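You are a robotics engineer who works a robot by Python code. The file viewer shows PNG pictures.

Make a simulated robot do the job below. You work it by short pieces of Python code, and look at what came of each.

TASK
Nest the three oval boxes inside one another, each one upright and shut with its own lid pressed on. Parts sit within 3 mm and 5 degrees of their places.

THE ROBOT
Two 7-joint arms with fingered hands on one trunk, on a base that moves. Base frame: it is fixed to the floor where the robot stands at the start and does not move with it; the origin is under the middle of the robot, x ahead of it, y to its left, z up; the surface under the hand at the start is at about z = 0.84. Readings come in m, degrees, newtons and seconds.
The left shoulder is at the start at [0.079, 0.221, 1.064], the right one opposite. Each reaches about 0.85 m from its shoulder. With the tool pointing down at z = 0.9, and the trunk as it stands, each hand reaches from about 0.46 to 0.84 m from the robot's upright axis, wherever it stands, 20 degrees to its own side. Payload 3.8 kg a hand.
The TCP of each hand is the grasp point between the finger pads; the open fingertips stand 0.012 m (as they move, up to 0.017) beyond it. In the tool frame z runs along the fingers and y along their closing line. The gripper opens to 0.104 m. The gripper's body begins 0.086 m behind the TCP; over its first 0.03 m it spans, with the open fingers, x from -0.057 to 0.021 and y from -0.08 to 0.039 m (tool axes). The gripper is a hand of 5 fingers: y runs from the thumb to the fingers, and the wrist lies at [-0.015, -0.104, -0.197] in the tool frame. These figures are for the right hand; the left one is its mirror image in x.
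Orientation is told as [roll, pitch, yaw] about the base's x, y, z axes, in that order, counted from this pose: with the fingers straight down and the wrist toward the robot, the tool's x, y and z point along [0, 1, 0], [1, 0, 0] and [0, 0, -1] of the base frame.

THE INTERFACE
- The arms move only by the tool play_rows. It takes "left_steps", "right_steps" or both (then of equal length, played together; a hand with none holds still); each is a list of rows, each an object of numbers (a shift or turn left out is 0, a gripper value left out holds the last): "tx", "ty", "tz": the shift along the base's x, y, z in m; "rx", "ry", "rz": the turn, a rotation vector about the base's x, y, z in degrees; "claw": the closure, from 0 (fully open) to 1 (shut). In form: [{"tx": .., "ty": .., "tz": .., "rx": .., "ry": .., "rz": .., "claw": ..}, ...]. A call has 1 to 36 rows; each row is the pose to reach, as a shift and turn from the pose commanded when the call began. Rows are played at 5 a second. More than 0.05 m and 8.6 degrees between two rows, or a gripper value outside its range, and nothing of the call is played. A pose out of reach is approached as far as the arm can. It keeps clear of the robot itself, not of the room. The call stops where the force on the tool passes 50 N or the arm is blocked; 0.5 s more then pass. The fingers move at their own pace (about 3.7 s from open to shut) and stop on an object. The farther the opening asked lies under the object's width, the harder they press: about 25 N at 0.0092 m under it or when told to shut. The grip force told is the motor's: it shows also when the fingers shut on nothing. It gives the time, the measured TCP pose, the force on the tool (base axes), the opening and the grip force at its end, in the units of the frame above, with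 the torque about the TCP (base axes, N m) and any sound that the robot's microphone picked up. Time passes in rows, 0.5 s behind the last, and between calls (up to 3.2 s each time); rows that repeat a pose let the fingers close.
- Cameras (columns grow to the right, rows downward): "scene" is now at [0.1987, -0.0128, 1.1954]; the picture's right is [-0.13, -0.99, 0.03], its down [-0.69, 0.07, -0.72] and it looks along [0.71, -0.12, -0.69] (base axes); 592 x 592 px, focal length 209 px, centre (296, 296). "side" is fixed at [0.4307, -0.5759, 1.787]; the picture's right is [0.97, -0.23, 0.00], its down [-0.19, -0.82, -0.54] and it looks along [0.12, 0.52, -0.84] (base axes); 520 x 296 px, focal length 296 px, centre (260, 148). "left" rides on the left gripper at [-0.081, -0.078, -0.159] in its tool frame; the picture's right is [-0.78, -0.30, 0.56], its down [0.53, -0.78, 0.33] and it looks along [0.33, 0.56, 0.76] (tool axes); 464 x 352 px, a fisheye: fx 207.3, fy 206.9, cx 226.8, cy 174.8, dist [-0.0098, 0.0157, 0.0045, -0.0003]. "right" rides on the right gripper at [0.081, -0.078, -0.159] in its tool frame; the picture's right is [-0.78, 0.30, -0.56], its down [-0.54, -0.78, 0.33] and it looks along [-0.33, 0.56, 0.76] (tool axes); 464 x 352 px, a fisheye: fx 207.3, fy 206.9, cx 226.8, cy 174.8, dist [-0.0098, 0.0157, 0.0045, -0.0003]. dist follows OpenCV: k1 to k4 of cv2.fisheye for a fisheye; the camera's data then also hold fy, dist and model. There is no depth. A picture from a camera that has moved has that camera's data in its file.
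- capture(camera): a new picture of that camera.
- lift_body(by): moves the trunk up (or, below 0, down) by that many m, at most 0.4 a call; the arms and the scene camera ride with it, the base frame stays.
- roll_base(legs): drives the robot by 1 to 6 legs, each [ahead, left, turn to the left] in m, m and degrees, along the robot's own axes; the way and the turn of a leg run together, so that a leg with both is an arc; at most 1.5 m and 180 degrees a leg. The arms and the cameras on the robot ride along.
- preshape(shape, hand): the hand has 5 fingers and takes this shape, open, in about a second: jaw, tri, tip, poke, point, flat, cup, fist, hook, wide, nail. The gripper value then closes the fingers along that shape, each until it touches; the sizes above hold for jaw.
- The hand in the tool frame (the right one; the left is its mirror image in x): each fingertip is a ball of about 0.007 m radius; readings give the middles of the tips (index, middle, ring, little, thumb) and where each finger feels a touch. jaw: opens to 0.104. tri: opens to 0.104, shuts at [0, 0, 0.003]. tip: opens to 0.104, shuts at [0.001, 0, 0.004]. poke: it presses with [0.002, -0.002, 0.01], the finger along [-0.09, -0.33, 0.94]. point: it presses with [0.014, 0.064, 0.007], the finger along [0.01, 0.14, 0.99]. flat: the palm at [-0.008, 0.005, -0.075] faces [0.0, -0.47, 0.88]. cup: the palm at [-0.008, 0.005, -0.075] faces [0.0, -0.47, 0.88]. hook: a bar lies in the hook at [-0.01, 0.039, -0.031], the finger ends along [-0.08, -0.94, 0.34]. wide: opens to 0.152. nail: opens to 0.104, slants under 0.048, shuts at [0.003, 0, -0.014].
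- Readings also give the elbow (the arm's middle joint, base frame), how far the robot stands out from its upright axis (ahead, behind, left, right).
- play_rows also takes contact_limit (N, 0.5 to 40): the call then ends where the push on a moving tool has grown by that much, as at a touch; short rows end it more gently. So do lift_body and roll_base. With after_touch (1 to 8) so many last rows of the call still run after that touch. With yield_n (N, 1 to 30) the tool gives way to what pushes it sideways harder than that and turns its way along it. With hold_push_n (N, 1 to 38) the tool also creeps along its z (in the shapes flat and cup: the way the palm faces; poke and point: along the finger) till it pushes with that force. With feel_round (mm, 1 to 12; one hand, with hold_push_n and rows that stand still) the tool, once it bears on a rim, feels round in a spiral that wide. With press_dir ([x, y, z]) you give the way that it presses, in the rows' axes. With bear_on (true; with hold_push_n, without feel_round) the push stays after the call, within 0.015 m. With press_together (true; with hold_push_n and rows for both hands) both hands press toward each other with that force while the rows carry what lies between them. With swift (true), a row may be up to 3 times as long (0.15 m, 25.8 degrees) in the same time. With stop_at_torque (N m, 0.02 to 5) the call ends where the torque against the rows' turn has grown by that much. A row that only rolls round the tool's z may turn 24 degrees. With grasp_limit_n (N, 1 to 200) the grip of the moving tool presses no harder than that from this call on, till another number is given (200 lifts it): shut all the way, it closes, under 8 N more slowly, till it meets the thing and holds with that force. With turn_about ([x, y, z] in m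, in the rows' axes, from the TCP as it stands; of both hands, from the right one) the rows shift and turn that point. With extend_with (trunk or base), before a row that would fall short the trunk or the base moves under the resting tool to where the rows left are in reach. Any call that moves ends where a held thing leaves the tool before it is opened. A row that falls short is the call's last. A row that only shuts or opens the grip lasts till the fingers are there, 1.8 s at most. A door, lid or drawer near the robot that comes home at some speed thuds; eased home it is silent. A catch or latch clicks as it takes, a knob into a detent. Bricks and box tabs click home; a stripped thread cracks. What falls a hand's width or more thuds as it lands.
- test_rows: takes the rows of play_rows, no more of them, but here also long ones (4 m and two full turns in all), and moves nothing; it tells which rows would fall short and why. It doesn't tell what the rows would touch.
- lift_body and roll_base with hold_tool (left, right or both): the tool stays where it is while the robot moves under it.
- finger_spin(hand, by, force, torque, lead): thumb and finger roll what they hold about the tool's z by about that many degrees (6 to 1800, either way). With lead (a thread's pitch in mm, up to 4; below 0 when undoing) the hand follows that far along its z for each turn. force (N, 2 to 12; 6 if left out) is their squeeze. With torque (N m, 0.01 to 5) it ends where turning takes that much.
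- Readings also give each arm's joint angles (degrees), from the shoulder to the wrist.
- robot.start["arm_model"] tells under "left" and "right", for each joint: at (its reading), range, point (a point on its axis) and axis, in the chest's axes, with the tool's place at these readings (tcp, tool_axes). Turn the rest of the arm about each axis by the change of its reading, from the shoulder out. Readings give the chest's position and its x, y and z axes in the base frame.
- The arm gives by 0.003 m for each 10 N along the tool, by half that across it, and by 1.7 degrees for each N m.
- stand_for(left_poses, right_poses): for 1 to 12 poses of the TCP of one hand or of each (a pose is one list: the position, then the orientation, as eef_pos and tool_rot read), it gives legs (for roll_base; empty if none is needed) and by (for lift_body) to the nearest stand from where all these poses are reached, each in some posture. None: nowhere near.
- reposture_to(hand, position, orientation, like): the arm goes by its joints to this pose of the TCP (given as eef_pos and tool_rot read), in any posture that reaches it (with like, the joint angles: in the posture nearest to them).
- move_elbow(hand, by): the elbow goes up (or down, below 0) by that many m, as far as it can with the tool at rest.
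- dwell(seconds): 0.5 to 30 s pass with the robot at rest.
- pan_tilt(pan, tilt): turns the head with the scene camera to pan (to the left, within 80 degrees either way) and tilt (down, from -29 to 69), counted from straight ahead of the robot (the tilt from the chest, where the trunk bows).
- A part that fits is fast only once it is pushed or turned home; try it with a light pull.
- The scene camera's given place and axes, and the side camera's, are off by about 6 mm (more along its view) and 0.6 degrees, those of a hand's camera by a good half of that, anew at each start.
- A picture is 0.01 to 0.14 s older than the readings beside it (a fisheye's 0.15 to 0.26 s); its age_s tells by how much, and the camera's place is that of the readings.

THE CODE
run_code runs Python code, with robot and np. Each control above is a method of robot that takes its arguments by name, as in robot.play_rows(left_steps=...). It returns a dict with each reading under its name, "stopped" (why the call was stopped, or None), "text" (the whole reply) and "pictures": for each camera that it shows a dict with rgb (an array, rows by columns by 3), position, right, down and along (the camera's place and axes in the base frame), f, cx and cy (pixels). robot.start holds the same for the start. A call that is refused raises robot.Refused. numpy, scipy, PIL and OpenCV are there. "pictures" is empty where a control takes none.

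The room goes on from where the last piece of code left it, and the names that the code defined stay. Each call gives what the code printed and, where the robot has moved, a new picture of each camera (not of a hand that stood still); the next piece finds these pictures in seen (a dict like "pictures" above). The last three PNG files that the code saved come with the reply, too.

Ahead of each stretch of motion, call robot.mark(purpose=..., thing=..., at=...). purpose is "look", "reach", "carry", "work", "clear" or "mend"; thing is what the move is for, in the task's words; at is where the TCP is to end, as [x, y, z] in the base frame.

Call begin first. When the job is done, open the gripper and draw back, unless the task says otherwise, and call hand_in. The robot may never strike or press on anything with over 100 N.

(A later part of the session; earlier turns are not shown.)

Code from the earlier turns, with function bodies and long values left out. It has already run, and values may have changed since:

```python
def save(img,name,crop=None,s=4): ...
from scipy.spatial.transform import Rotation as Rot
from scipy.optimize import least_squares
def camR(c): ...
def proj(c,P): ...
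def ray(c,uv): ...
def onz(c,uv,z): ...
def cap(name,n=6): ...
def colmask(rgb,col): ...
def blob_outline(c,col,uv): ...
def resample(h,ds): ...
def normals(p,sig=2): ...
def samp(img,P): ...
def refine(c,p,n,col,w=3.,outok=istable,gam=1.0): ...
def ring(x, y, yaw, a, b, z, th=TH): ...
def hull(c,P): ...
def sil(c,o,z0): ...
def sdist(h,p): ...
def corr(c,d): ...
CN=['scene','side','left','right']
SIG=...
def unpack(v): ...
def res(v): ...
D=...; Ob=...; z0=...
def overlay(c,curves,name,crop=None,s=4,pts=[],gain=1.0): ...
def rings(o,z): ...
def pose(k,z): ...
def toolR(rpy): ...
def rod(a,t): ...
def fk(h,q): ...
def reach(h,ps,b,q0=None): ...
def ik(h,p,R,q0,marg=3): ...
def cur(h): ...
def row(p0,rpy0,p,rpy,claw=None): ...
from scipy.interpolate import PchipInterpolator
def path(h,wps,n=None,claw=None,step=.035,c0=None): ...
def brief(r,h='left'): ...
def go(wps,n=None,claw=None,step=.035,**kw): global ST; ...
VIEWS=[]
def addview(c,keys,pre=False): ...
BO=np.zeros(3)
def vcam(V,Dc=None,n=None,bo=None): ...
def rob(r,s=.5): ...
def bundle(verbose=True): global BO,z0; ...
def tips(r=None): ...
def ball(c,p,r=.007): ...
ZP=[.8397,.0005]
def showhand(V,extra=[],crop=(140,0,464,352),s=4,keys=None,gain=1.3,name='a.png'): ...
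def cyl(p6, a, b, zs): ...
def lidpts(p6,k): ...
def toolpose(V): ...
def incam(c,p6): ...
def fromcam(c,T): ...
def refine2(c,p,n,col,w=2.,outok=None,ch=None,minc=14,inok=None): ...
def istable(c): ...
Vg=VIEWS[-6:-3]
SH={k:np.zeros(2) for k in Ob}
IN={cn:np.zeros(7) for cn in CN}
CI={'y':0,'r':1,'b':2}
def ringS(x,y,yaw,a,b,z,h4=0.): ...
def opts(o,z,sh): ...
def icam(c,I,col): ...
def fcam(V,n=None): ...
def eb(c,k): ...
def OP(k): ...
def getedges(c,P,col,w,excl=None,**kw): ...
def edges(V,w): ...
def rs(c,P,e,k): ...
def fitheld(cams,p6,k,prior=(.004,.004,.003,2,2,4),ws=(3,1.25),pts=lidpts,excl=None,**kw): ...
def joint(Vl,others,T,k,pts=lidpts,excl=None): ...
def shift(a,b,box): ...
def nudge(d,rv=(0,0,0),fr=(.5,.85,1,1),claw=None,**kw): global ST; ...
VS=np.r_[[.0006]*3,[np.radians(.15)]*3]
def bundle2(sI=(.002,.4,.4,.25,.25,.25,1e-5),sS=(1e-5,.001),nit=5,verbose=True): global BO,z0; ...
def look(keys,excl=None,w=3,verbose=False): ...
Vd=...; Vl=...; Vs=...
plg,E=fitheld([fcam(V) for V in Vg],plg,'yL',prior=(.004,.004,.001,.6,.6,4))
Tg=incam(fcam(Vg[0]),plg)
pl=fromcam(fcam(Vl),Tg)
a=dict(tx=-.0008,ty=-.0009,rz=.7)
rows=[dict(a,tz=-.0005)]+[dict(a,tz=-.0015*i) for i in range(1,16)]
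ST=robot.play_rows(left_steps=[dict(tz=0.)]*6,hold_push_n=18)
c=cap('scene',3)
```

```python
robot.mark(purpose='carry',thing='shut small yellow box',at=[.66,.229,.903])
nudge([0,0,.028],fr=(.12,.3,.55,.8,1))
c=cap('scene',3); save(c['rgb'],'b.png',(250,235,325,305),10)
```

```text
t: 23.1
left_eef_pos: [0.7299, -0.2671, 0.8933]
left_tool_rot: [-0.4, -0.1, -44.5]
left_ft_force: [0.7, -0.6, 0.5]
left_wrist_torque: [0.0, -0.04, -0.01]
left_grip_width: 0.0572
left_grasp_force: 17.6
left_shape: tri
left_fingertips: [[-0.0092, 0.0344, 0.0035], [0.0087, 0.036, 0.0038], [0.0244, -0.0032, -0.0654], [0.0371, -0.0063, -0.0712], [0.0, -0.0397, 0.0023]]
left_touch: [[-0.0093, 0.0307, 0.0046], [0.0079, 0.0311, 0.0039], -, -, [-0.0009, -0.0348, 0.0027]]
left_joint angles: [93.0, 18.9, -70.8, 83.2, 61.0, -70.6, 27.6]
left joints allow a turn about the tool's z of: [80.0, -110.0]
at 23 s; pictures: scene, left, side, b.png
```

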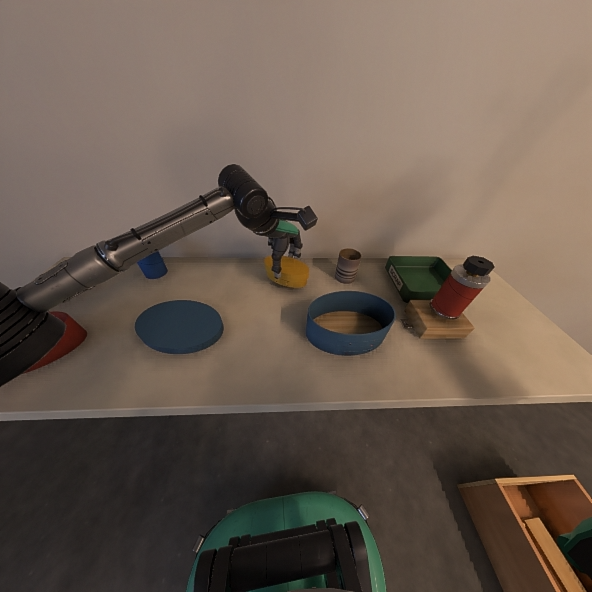

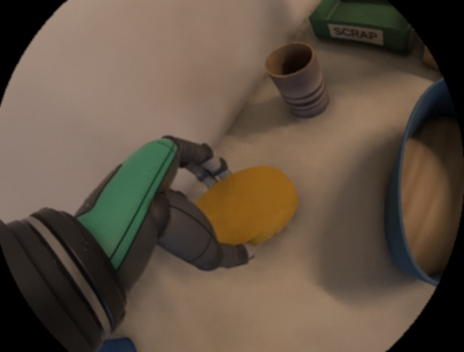

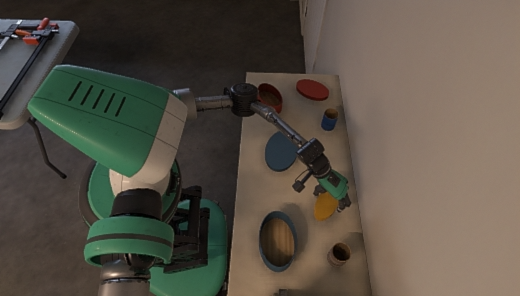

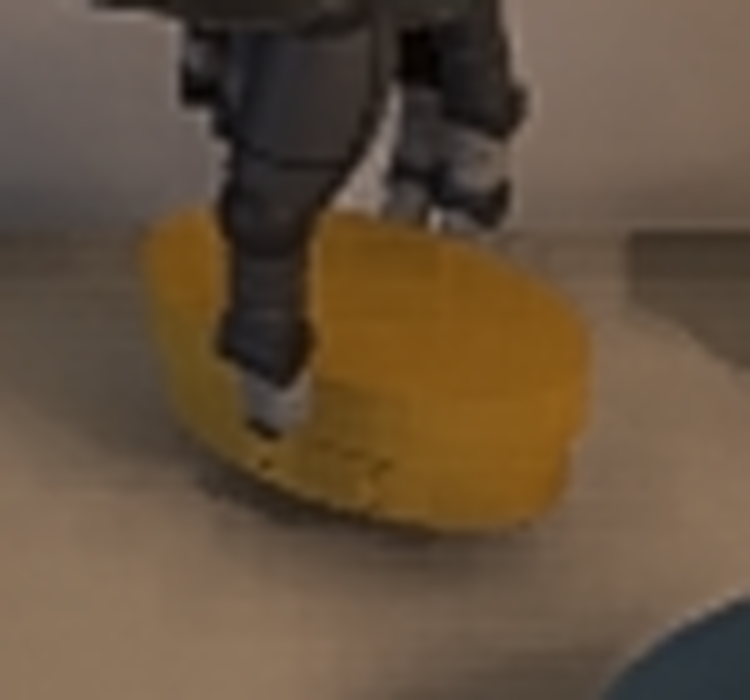

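```python
def path(h,wps,n=None,claw=None,step=.035):
    p0,r0=cur(h); W=np.array([np.r_[p0,r0]]+[np.array(w,float) for w in wps])
    d=np.maximum(np.linalg.norm(np.diff(W[:,:3],axis=0),axis=1),np.linalg.norm(np.diff(W[:,3:],axis=0),axis=1)*.005)+1e-6
    s=np.r_[0,np.cumsum(d)]; f=PchipInterpolator(s,W)
    if n is None: n=int(np.ceil(s[-1]/step))+4
    v=np.ones(n); v[:2]*=[.35,.75]; v[-4:]*=[.75,.45,.2,.03]; u=np.cumsum(v)/v.sum()
    return [row(p0,r0,w[:3],w[3:],claw) for w in f(u*s[-1])]
go([[.728,-.255,.925,0,0,-43],[.70,-.02,.955,0,0,-12],[.663,.205,.953,0,0,17],[.6603,.2317,.938,0,0,18.4]])
def closedpts(p6,k):
    o=Ob[k]; b=Ob[k[0]+'B']; t=-SH[k[0]+'B'][1]
    return np.vstack(cyl(p6,o[3],o[4],[0,-o[5]])+cyl(p6,b[3]+t,b[4]+t,[-(b[5]+.003)]))
pl=fromcam(corr(cap('left',1),D['left']),Tg)
Vl,Vs,Vd=look({'left':['rB','rL','bL'],'scene':['bB','bL'],'side':['bB','bL','rL']},excl=closedpts(pl,'yL'),verbose=True)
pl=fromcam(fcam(Vl),Tg); print('hand',pl,'box',Ob['rB'])
def showhand(V,extra=[],crop=(140,0,464,352),s=4,keys=None,gain=1.3,name='a.png',balls=True):
    c=fcam(V); cv=sum([rings(Ob[k],z0) for k in (V['keys'] if keys is None else keys)],[])
    overlay(c,cv+extra+([ball(c,p) for p in tips()[[0,1,4]]] if balls else []),name,crop,s,pts=list(V['e'].values()),gain=gain)
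showhand(Vl,cyl(pl,*Ob['yL'][3:5],[0]),crop=(170,130,330,290),s=6)
```

```text
t: 27.5
left_eef_pos: [0.6593, 0.2332, 0.938]
left_tool_rot: [0.4, 0.0, 18.7]
left_ft_force: [0.2, -0.5, -0.7]
left_wrist_torque: [-0.01, 0.01, -0.04]
left_grip_width: 0.0594
left_grasp_force: 18.5
left_shape: tri
left_fingertips: [[-0.0088, 0.0357, 0.0035], [0.0087, 0.036, 0.0038], [0.0244, -0.0032, -0.0654], [0.0371, -0.0063, -0.0712], [-0.0008, -0.0402, 0.0026]]
left_touch: [[-0.0102, 0.0311, 0.0041], [0.0092, 0.0303, 0.0039], -, -, [-0.0014, -0.0347, 0.0026]]
left_joint angles: [87.7, 99.3, -61.7, 125.2, 68.3, -77.8, 57.0]
left joints allow a turn about the tool's z of: [140.0, -50.0]
cost 535.9787722185675 prior 45.56769210640826 z 0.8396792591607704
bB [  0.5406  -0.3444 -11.4633   0.0836   0.0561   0.064 ] [-0.0007 -1.0545]
bL [  0.645   -0.0174 -29.5675   0.0884   0.0603   0.0189] [-0.0004 -0.0509]
yB [  0.728   -0.2666 -46.0593   0.0564   0.0291   0.0366] [ 0.0001 -1.1284]
yL [  0.801   -0.0525 -24.828    0.0613   0.0345   0.0191] [-0.0001  0.1077]
rB [ 0.6602  0.2289 16.7672  0.0704  0.0429  0.0513] [ 0.0005 -0.4202]
rL [ 0.8564  0.2507 46.7606  0.0741  0.0469  0.0198] [ 0.0003 -0.0511]
scene [-0.0012 -0.0023 -0.0062] [-0.4849 -0.1346  0.015 ] [-0.0002 -0.1556 -0.3722 -0.1952 -0.0659  0.0463  0.    ]
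side [-0.001   0.0015 -0.0009] [0.2807 0.1855 0.025 ] [-0.0001 -0.1088  0.005  -0.1666 -0.1583 -0.0396  0.    ]
left [ 0.0009 -0.0002  0.0025] [-0.5964  0.0588  0.0574] [ 0.0013 -0.0171 -0.2591 -0.3652 -0.2691  0.0044 -0.    ]
right [0.0022 0.0016 0.0002] [-0.2024 -0.171  -0.0397] [-0.0021  0.0168 -0.0789 -0.2109 -0.0305  0.0988  0.    ]
2 [-0.      0.     -0.0004] [-0.0964  0.139  -0.054 ]
5 [ 0.003  -0.0039 -0.0026] [-0.2516  0.0873  0.2171]
9 [-0.0023 -0.0001  0.0025] [ 0.0617 -0.2701 -0.3371]
10 [ 0.0004  0.0001 -0.0005] [-0.0651 -0.1339  0.0767]
11 [-0.0001 -0.0003 -0.0001] [ 0.0386 -0.0254  0.0194]
14 [0.0007 0.0008 0.0013] [-0.3977 -0.4229  0.2886]
17 [-0.0004  0.0004  0.0005] [-0.0657 -0.0166  0.0139]
20 [0.     0.0002 0.0004] [ 0.0412  0.093  -0.0488]
left view noise [0.     0.0002 0.0004] [ 0.0412  0.093  -0.0488] {'rB': 95, 'rL': 140, 'bL': 74}
scene view noise [-0.  0.  0.] [-0.0051 -0.0009 -0.002 ] {'bB': 165, 'bL': 152}
side view noise [ 0. -0. -0.] [-0.0001  0.0001  0.    ] {'bB': 53, 'bL': 80, 'rL': 59}
hand [ 0.6586  0.23    0.9399  0.0969  0.0327 17.0797] box [ 0.6602  0.2289 16.7672  0.0704  0.0429  0.0513]
at 27 s; pictures: scene, left, side, a.png
```

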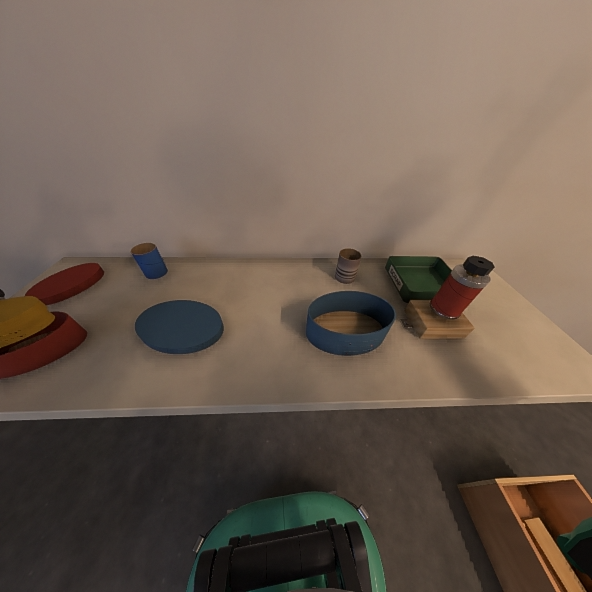

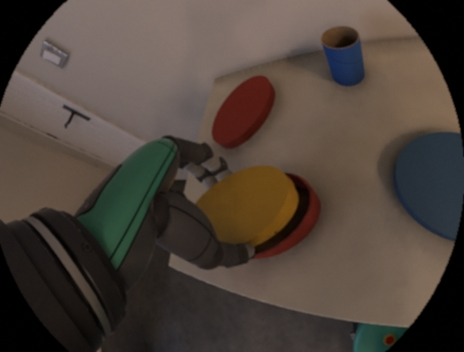

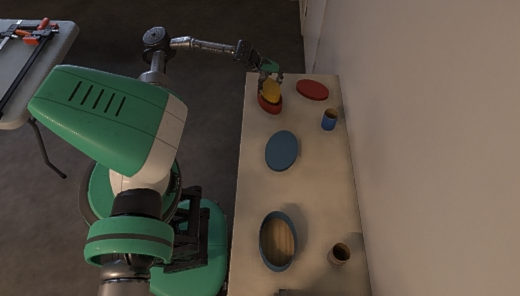

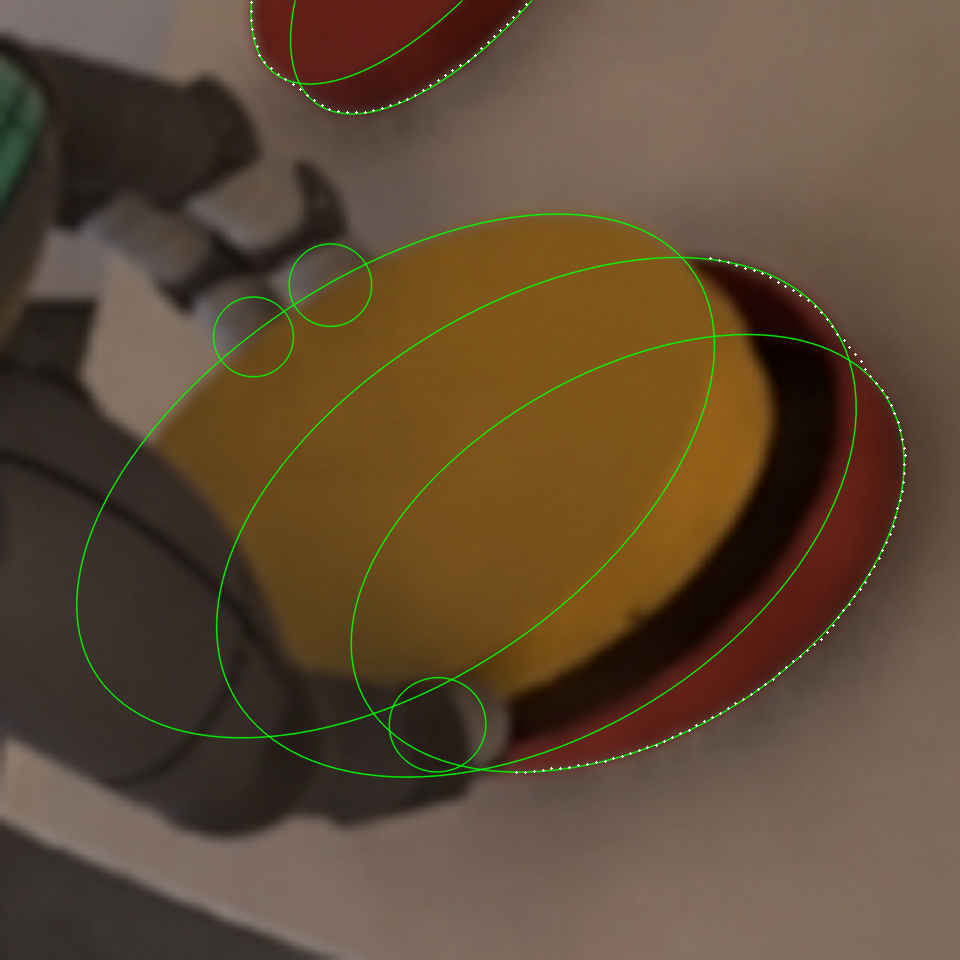

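```python
a=dict(tx=.0004,ty=-.0014,rz=-.3)
ST=robot.play_rows(left_steps=[dict(a,tz=-z) for z in [.004,.009,.014,.019,.024,.028,.031,.033,.0342,.035,.035]],contact_limit=3); brief(ST)
pl=fromcam(corr(cap('left',1),D['left']),Tg)
Vl,=look({'left':['rB','rL','bL']},excl=closedpts(pl,'yL')[:120])
pl=fromcam(fcam(Vl),Tg); print('hand',pl,'box',Ob['rB'])
showhand(Vl,cyl(pl,*Ob['yL'][3:5],[0]),crop=(170,130,330,290),s=6)
```

```text
t: 29.8
left_eef_pos: [0.6597, 0.2318, 0.9045]
left_tool_rot: [0.4, 0.0, 18.2]
left_ft_force: [1.0, -0.2, -0.7]
left_wrist_torque: [0.0, 0.01, 0.0]
left_grip_width: 0.0594
left_grasp_force: 18.2
left_shape: tri
left_fingertips: [[-0.0088, 0.0357, 0.0035], [0.0087, 0.036, 0.0038], [0.0244, -0.0032, -0.0654], [0.0371, -0.0063, -0.0712], [-0.0008, -0.0402, 0.0026]]
left_touch: [[-0.0087, 0.0308, 0.0039], [0.0088, 0.0298, 0.0043], -, -, [-0.0011, -0.0349, 0.0037]]
left_joint angles: [84.5, 100.4, -64.9, 126.5, 64.8, -72.5, 59.4]
left joints allow a turn about the tool's z of: [150.0, -50.0]
left view noise [-0.0003 -0.0006  0.0007] [ 0.0034  0.0899 -0.1301] {'rB': 109, 'rL': 146, 'bL': 67}
hand [ 0.6583  0.2298  0.9066  0.0828  0.0094 16.5761] box [ 0.6598  0.2296 16.7307  0.0706  0.0429  0.0514]
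at 30 s; pictures: scene, left, side, a.png
```

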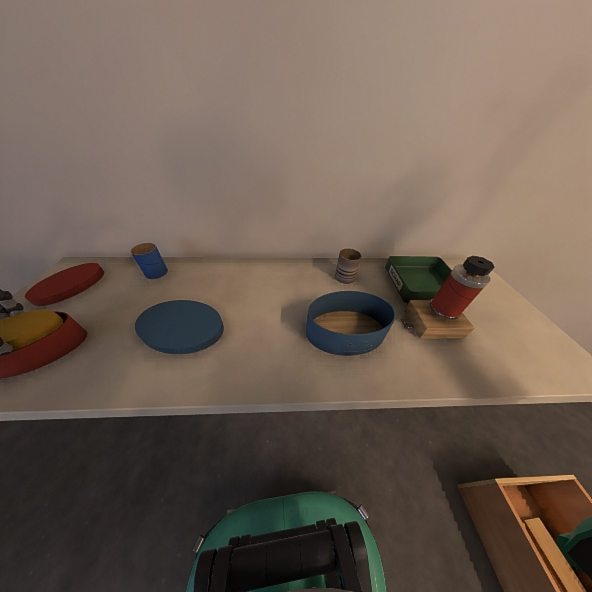

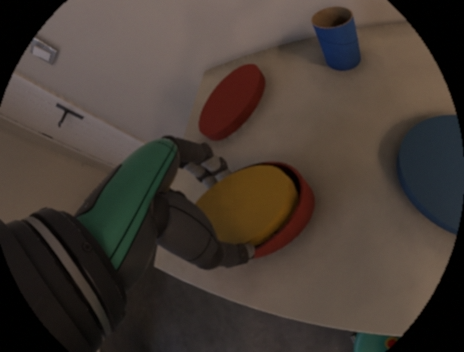

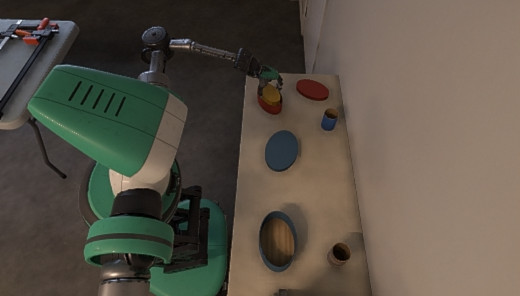

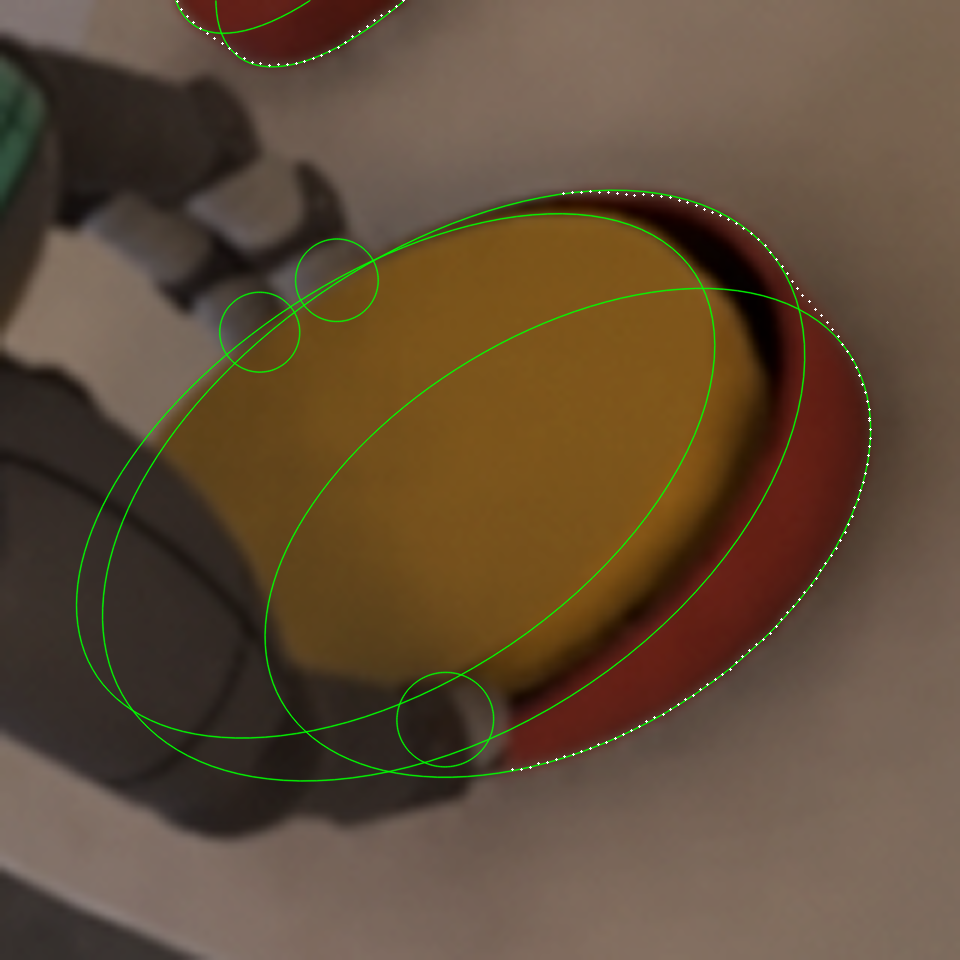

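```python
ST=robot.play_rows(left_steps=[dict(tz=-.001,ty=-.0004)]+[dict(tz=-.0016,ty=-.0004,claw=c) for c in [.41,.38,.35,.32,.28]]); brief(ST)
c=cap('left',3); save(c['rgb'],'a.png',(170,130,330,290),6)
```

```text
t: 31.7
left_eef_pos: [0.66, 0.2303, 0.9016]
left_tool_rot: [0.4, -0.1, 18.2]
left_ft_force: [-0.7, 0.5, 0.9]
left_mean force: [-0.07, -0.1, 0.51]
left_wrist_torque: [0.0, 0.02, 0.0]
left_grip_width: 0.0769
left_grasp_force: 0.1
left_shape: tri
left_fingertips: [[-0.0085, 0.046, 0.0046], [0.0091, 0.0451, 0.0038], [0.0251, -0.0078, -0.0596], [0.0371, -0.0094, -0.0645], [-0.001, -0.0459, 0.0029]]
left_joint angles: [84.2, 100.4, -65.2, 126.5, 64.4, -72.1, 59.7]
left joints allow a turn about the tool's z of: [150.0, -50.0]
at 32 s; pictures: scene, left, side, a.png
```

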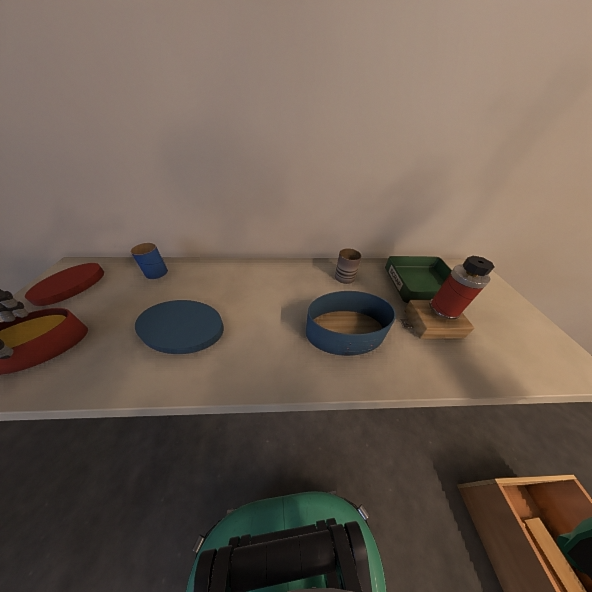

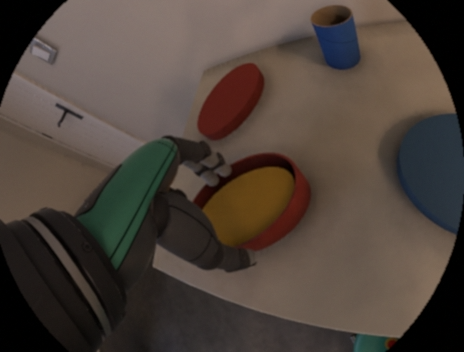

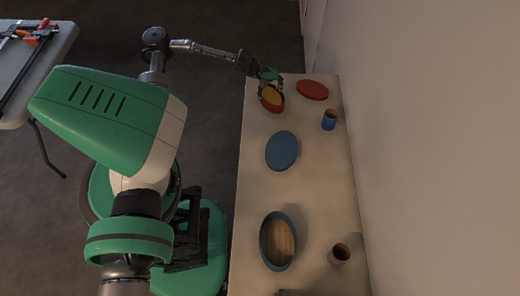

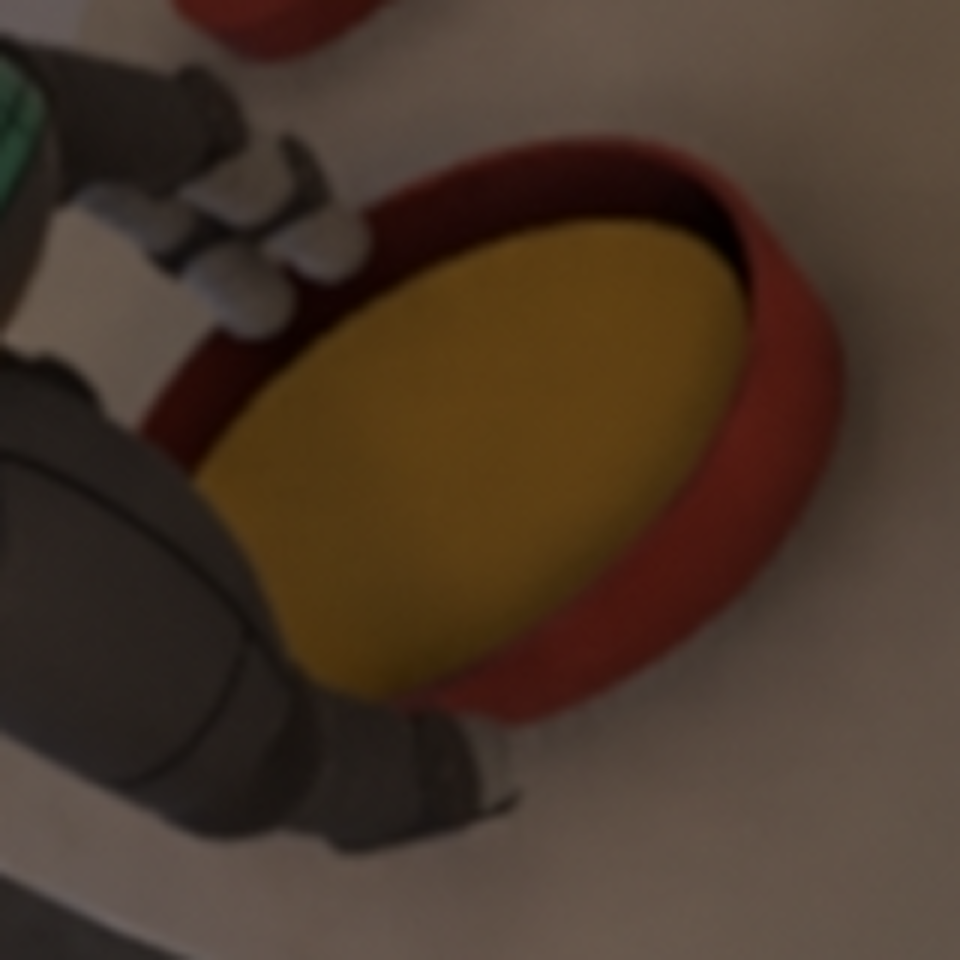

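```python
Vl,Vs,Vd=look({'left':['rL','bL'],'scene':['bB','bL','rL'],'side':['bB','bL','rL']})
def boxpts(p6,k):
    b=Ob[k]; t=-SH[k][1]
    return np.vstack(cyl(p6,b[3],b[4],[0])+cyl(p6,b[3]+t,b[4]+t,[-b[5]]))
b=Ob['rB']; cams=[fcam(V) for V in (Vl,Vs,Vd)]
pr,E=fitheld(cams,[b[0]+.008,b[1]+.003,z0+b[5],0,0,b[2]],'rB',prior=(.01,.01,.0002,.1,.1,10),ws=(5,3,1.25),pts=boxpts)
isred=lambda c:(c[...,0]+1>1.9*(c[...,1]+1))
py,E2=fitheld(cams,[pr[0]-.003,pr[1],z0+.0435,0,0,pr[5]],'yL',prior=(.01,.01,.002,.3,.3,10),ws=(5,3,1.25),pts=lambda p,k:cyl(p,*Ob[k][3:5],[0])[0],outok=isred,ch=lambda q:q[:,1],minc=12)
Rz=Rot.from_euler('z',pr[5],degrees=True).as_matrix(); print('yellow in red (short,long,z)',(py[:3]-pr[:3])@Rz,py[5]-pr[5])
cv=cyl(pr,*Ob['rB'][3:5],[0])+cyl(py,*Ob['yL'][3:5],[0])
overlay(cams[0],cv,'a.png',(170,130,330,290),6,pts=[E[0],E2[0]],gain=1.5)
overlay(cams[1],cv,'b.png',(0,280,110,390),8,pts=[E[1],E2[1]],gain=1.5)
overlay(cams[2],cv,'c.png',(250,75,300,125),16,pts=[E[2],E2[2]],gain=1.5)
```

```text
left view noise [ 0.0003  0.0001 -0.0002] [0.0394 0.0142 0.0296] {'rL': 147, 'bL': 69}
scene view noise [ 0.  0. -0.] [-0.003  -0.0014 -0.0067] {'bB': 165, 'bL': 152, 'rL': 127}
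side view noise [ 0. -0. -0.] [-0.0001  0.0001  0.    ] {'bB': 53, 'bL': 80, 'rL': 59}
fit [ 0.6685  0.2309  0.8912 -0.0132 -0.0015 18.6524] sd [0.0001 0.0001 0.0001 0.0905 0.0955 0.1953] [('left', 144, 0.08), ('scene', 115, 0.11), ('side', 37, 0.11)]
fit [ 0.6653  0.229   0.8843 -0.0664  0.443  19.7166] sd [0.0002 0.0002 0.0004 0.2736 0.287  0.369 ] [('left', 132, 0.38), ('scene', 48, 0.23), ('side', 23, 0.23)]
yellow in red (short,long,z) [-0.0037 -0.0007 -0.0069] 1.0641888673508504
at 32 s; pictures: a.png, b.png, c.png
```

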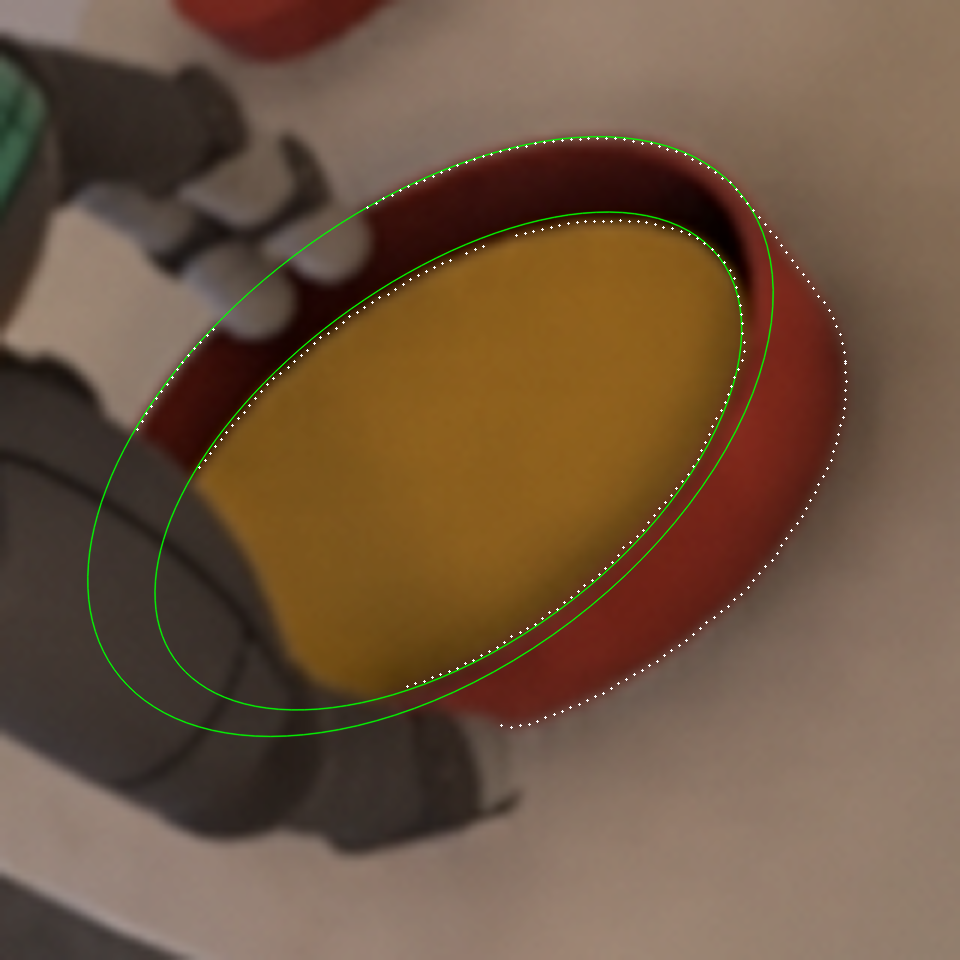

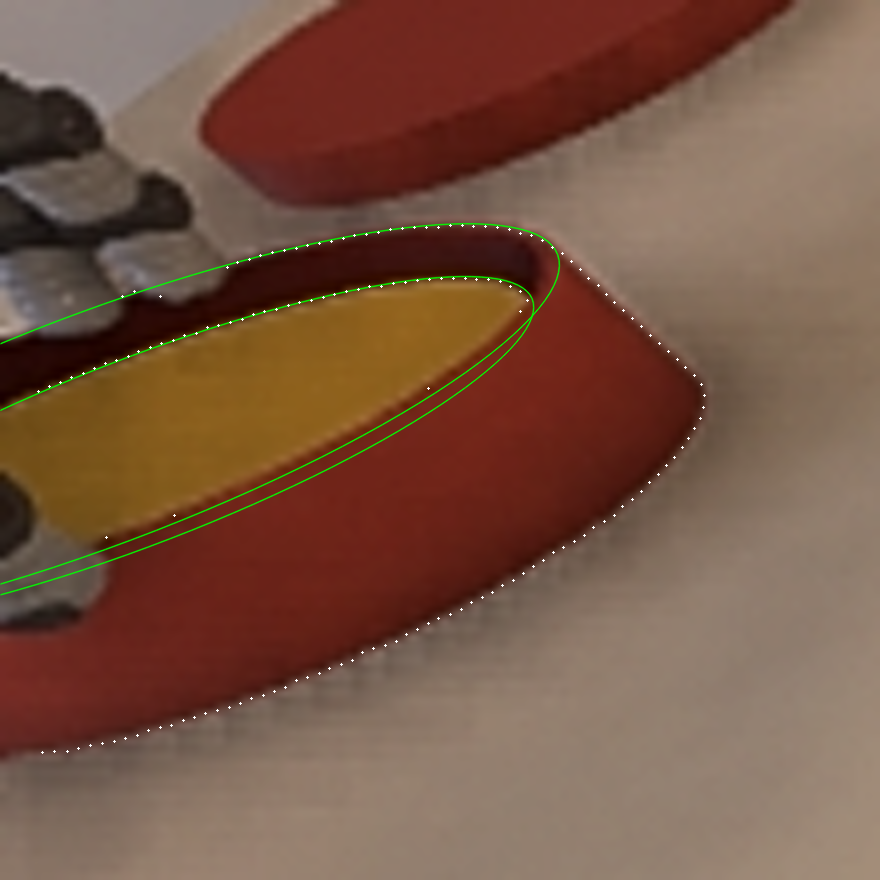

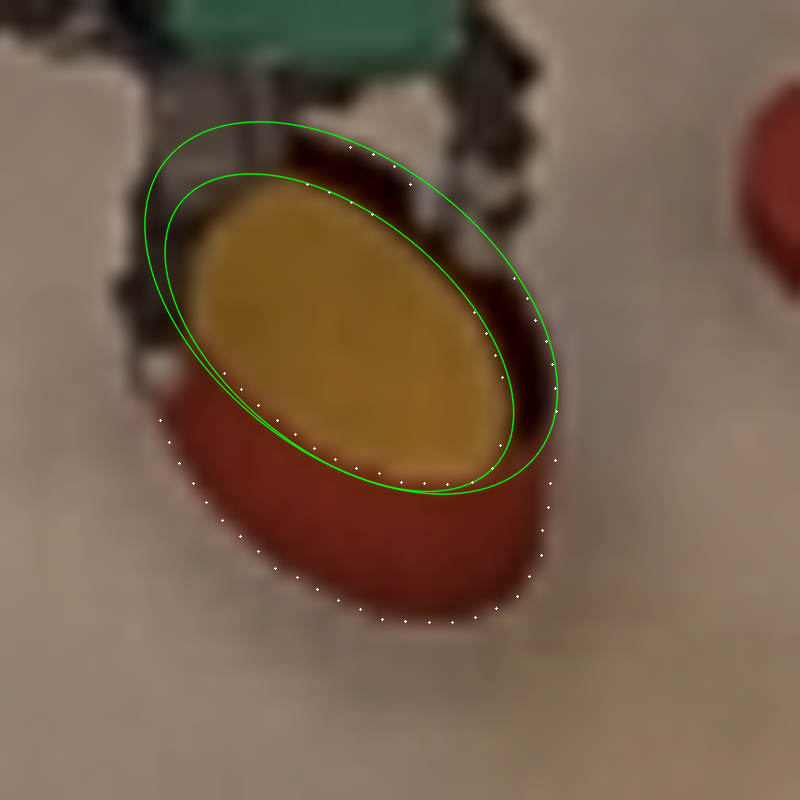

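```python
def fitinner(cams,pin,kin,pout,kout,outok,ch,minc=12,pz=.002):
    p6=np.array(pin,float); mu=p6.copy(); prior=np.array([.01,.01,pz,.1,.1,10]); bias=0.
    inner=cyl(pout,Ob[kout][3]-.003,Ob[kout][4]-.003,[0])[0]
    top=lambda p:cyl(p,*Ob[kin][3:5],[0])[0]
    for w in (4,2,1.25):
        E=[]
        for c in cams:
            p=resample(hull(c,top(p6)),1.25); n=normals(p); m=sdist(hull(c,inner),p)<(-3.5 if c['name']=='left' else -2)
            E.append(refine2(c,p[m],n[m],kin[0],w,outok=outok,ch=ch,minc=minc))
        def f(x): return np.concatenate([rob(sdist(hull(c,top(x)),e)-x[6],.3)/.5 for c,e in zip(cams,E) if len(e)]+[(x[:6]-mu)/prior,[(x[6]+.2)/.25]])
        s=least_squares(f,np.r_[p6,bias],x_scale=[.001]*3+[1]*4); p6=s.x[:6]; bias=s.x[6]
    sd=np.sqrt(np.diag(np.linalg.inv(s.jac.T@s.jac)))
    Rz=Rot.from_euler('z',pout[5],degrees=True).as_matrix()
    print('inner',p6,'bias',round(bias,2),'sd',sd[[0,1,2,5]],[(c['name'],len(e),round(float(np.median(np.abs(sdist(hull(c,top(p6)),e)-bias))),2)) for c,e in zip(cams,E) if len(e)])
    print('  offset (short,long,z) mm',1000*(p6[:3]-pout[:3])@Rz,'yaw',p6[5]-pout[5])
    return p6,E
redish=lambda c:(c[...,0]+1>1.7*(c[...,1]+1))|(c[...,1]<14)
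py,E2=fitinner(cams,py,'yL',pr,'rB',redish,lambda q:q[:,1])
overlay(cams[0],cyl(pr,*Ob['rB'][3:5],[0])+cyl(py,*Ob['yL'][3:5],[0]),'a.png',(170,130,330,290),5,pts=[E2[0]],gain=1.5)
```

```text
inner [ 0.6629  0.2274  0.8862 -0.0687  0.4391 18.7219] bias 0.02 sd [0.0002 0.0003 0.0005 0.4329] [('left', 86, 0.07), ('scene', 50, 0.05), ('side', 12, 0.12)]
  offset (short,long,z) mm [-6.4223 -1.583  -4.9762] yaw 0.0694210301293694
at 32 s; pictures: a.png
```

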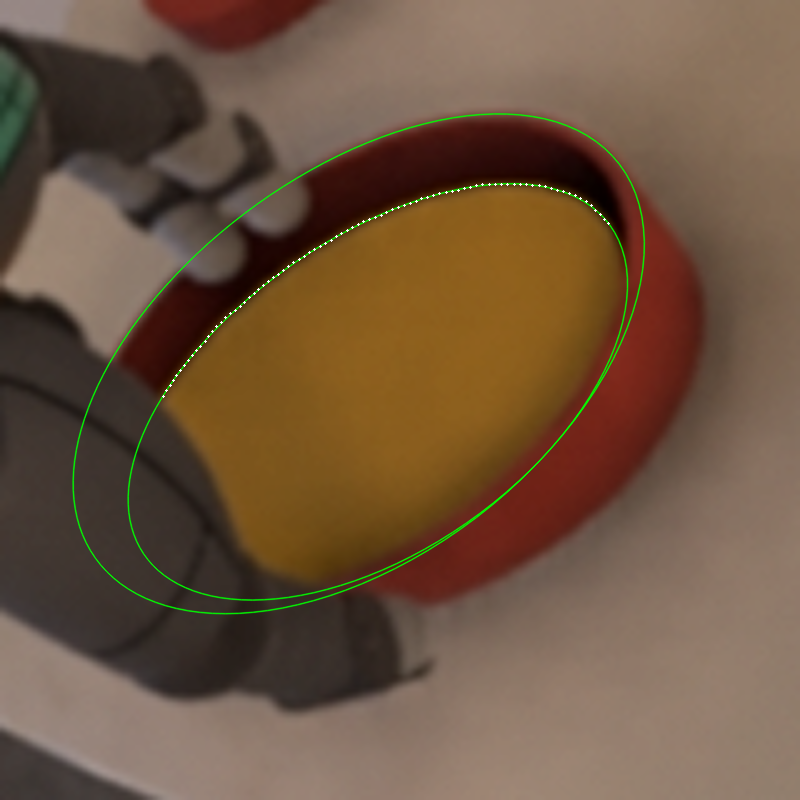

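```python
robot.mark(purpose='mend',thing='small yellow box, to centre it in the red box',at=[.668,.231,.897])
rows=[dict(tz=.004),dict(tz=.006,claw=.3)]+[dict(tx=.003*f,ty=-.002*f,tz=.006-.003*f,claw=.3+.3*f) for f in (.2,.4,.6,.8,1)]+[dict(tx=.003,ty=-.002,tz=.003-.001*i,claw=.6) for i in range(1,15)]
ST=robot.play_rows(left_steps=rows,contact_limit=2.5); brief(ST)
```

```text
t: 36.8
left_eef_pos: [0.6642, 0.2277, 0.8987]
left_tool_rot: [0.4, 0.0, 18.2]
left_ft_force: [0.8, 0.8, 0.5]
left_wrist_torque: [-0.01, 0.01, -0.03]
left_grip_width: 0.043
left_grasp_force: 0.1
left_shape: tri
left_fingertips: [[-0.0079, 0.028, 0.0041], [0.0093, 0.0281, 0.0037], [0.0251, -0.0076, -0.0552], [0.0361, -0.0084, -0.061], [-0.0007, -0.0288, 0.0025]]
left_touch: [-, -, -, -, [-0.0041, -0.0362, 0.0064]]
left_joint angles: [83.5, 99.3, -65.1, 125.9, 63.7, -72.1, 60.2]
left joints allow a turn about the tool's z of: [150.0, -50.0]
stopped in row 17 (left hand): the force on the tool changed by as much as was asked; the commanded pose now lies on the row's line, as far along as the tool got
STOPPED stopped in row 17 (left hand): the force on the tool changed by as much as was asked; the commanded pose now lies on the row's line, as far along as the tool got
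at 37 s; pictures: scene, left, side
```

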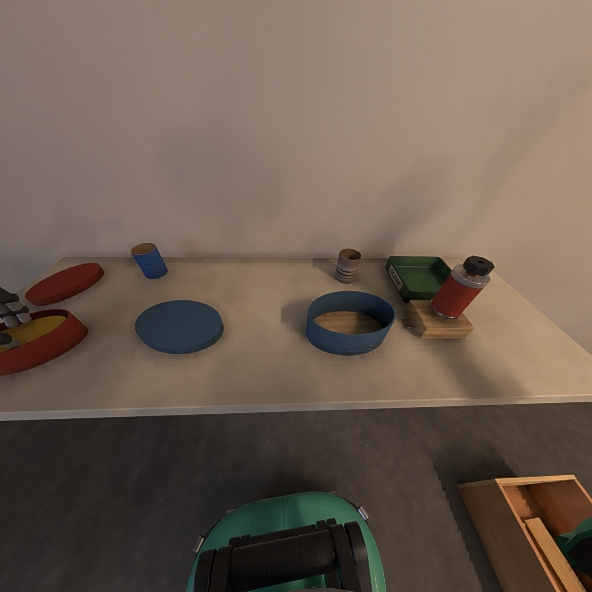

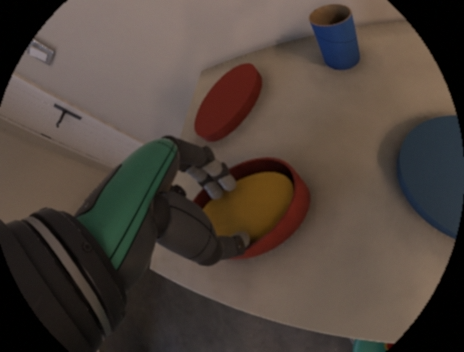

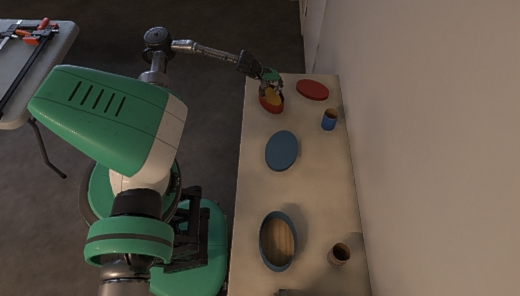

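```python
rows=[dict(tz=.002)]+[dict(tz=.002,claw=c) for c in (.66,.72,.78)]+[dict(tz=.002-.001*i,claw=.78) for i in range(1,12)]
ST=robot.play_rows(left_steps=rows,contact_limit=3); brief(ST)
def measure_y():
    global pr,py,cams
    Vs_=look({'left':['rL','bL'],'scene':['bB','bL','rL'],'side':['bB','bL','rL']}); cams=[fcam(V) for V in Vs_]
    del VIEWS[-3:]
    pr,E=fitheld(cams,pr,'rB',prior=(.01,.01,.0001,.05,.05,10),ws=(5,3,1.25),pts=boxpts)
    py,E2=fitinner(cams,np.r_[py[:3],0,0,py[5]],'yL',pr,'rB',redish,lambda q:q[:,1],pz=PZ)
    overlay(cams[0],cyl(pr,*Ob['rB'][3:5],[0])+cyl(py,*Ob['yL'][3:5],[0]),'a.png',(170,130,330,290),5,pts=[E[0],E2[0]],gain=1.5)
PZ=.002; measure_y()
```

```text
t: 40.6
left_eef_pos: [0.6626, 0.2294, 0.8981]
left_tool_rot: [0.4, 0.0, 18.2]
left_ft_force: [0.2, 0.8, 3.3]
left_wrist_torque: [0.01, 0.09, 0.01]
left_grip_width: 0.0221
left_grasp_force: 0.0
left_shape: tri
left_fingertips: [[-0.0093, 0.0183, 0.0038], [0.0086, 0.0192, 0.004], [0.0248, -0.0069, -0.0556], [0.0373, -0.0082, -0.0625], [0.0006, -0.0188, 0.0036]]
left_touch: [-, -, -, -, [-0.0029, -0.0228, 0.0132]]
left_joint angles: [83.4, 99.5, -65.0, 126.0, 63.8, -71.9, 60.1]
left joints allow a turn about the tool's z of: [150.0, -50.0]
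stopped in row 11 (left hand): the force on the tool changed by as much as was asked; the commanded pose now lies on the row's line, as far along as the tool got
STOPPED stopped in row 11 (left hand): the force on the tool changed by as much as was asked; the commanded pose now lies on the row's line, as far along as the tool got
left view noise [-0.0001 -0.0002 -0.0001] [-0.0634  0.0953 -0.0481] {'rL': 149, 'bL': 69}
scene view noise [ 0.  0. -0.] [-0.0018  0.0004 -0.0067] {'bB': 163, 'bL': 152, 'rL': 126}
side view noise [ 0. -0. -0.] [-0.0002  0.0001  0.    ] {'bB': 56, 'bL': 80, 'rL': 59}
fit [ 0.6653  0.2294  0.8912 -0.0058 -0.0017 18.2239] sd [0.0001 0.0001 0.0001 0.0485 0.0491 0.1544] [('left', 160, 0.08), ('scene', 112, 0.09), ('side', 38, 0.09)]
inner [ 0.6597  0.226   0.886   0.0018  0.0027 18.5096] bias -0.02 sd [0.0003 0.0003 0.0006 0.5333] [('left', 54, 0.06), ('scene', 29, 0.06), ('side', 9, 0.12)]
  offset (short,long,z) mm [-6.3563 -1.4669 -5.1815] yaw 0.2857355787659195
at 41 s; pictures: scene, left, side, a.png
```

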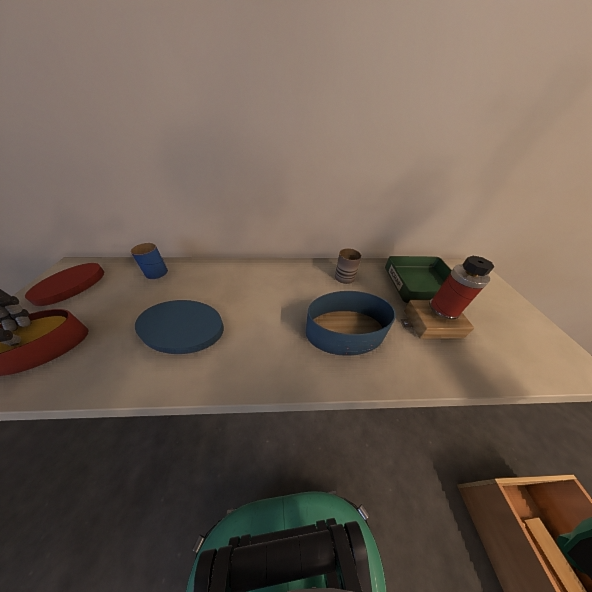

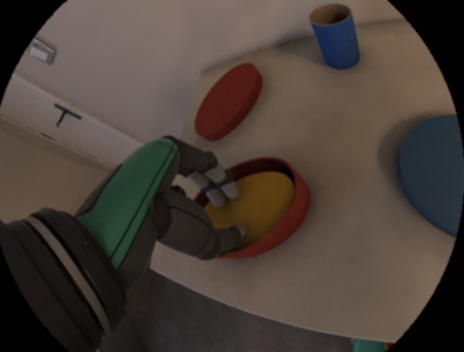

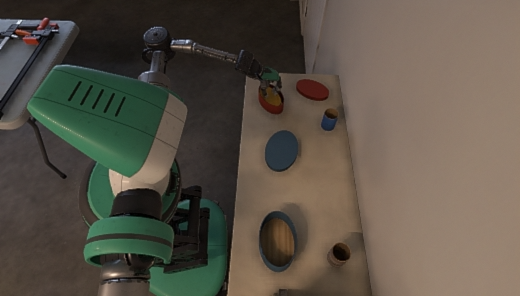

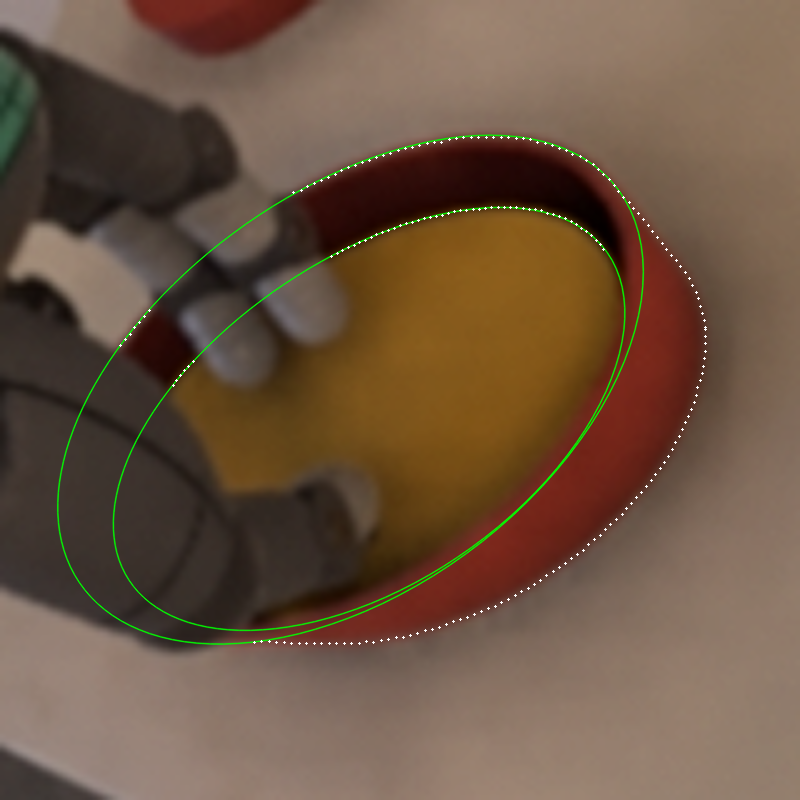

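```python
nudge([.0055,.003,0],fr=(.2,.4,.6,.8,1,1),hold_push_n=3.5)
measure_y()
```

```text
t: 42.3
left_eef_pos: [0.669, 0.2308, 0.8974]
left_tool_rot: [0.3, -0.1, 18.1]
left_ft_force: [-0.4, -0.7, 4.2]
left_wrist_torque: [-0.02, 0.02, 0.03]
left_grip_width: 0.0217
left_grasp_force: 0.0
left_shape: tri
left_fingertips: [[-0.0092, 0.0177, 0.0034], [0.0088, 0.018, 0.0038], [0.0254, -0.0071, -0.057], [0.036, -0.0082, -0.0628], [0.0, -0.0166, 0.0013]]
left_touch: [[-0.0107, 0.0196, 0.0113], -, -, -, [-0.0044, -0.0198, 0.0123]]
left_joint angles: [83.1, 98.9, -64.9, 124.7, 63.6, -71.5, 59.6]
left joints allow a turn about the tool's z of: [210.0, -60.0]
left view noise [ 0.0006  0.0006 -0.0006] [-0.0451  0.0052 -0.0394] {'rL': 151, 'bL': 61}
scene view noise [ 0.      0.     -0.0001] [-0.003  -0.0018 -0.0017] {'bB': 162, 'bL': 152, 'rL': 126}
side view noise [ 0. -0. -0.] [-0.0002  0.0001  0.    ] {'bB': 56, 'bL': 80, 'rL': 59}
fit [ 0.6653  0.2288  0.8912 -0.      0.0103 18.2784] sd [0.0001 0.0001 0.0001 0.0487 0.0486 0.1445] [('left', 177, 0.12), ('scene', 112, 0.11), ('side', 38, 0.08)]
inner [ 0.6598  0.2256  0.8859  0.0016  0.0039 18.7262] bias -0.01 sd [0.0003 0.0003 0.0006 0.5824] [('left', 55, 0.06), ('scene', 30, 0.05), ('side', 9, 0.13)]
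  offset (short,long,z) mm [-6.1576 -1.323  -5.3247] yaw 0.44778151251465204
at 42 s; pictures: scene, left, side, a.png
```

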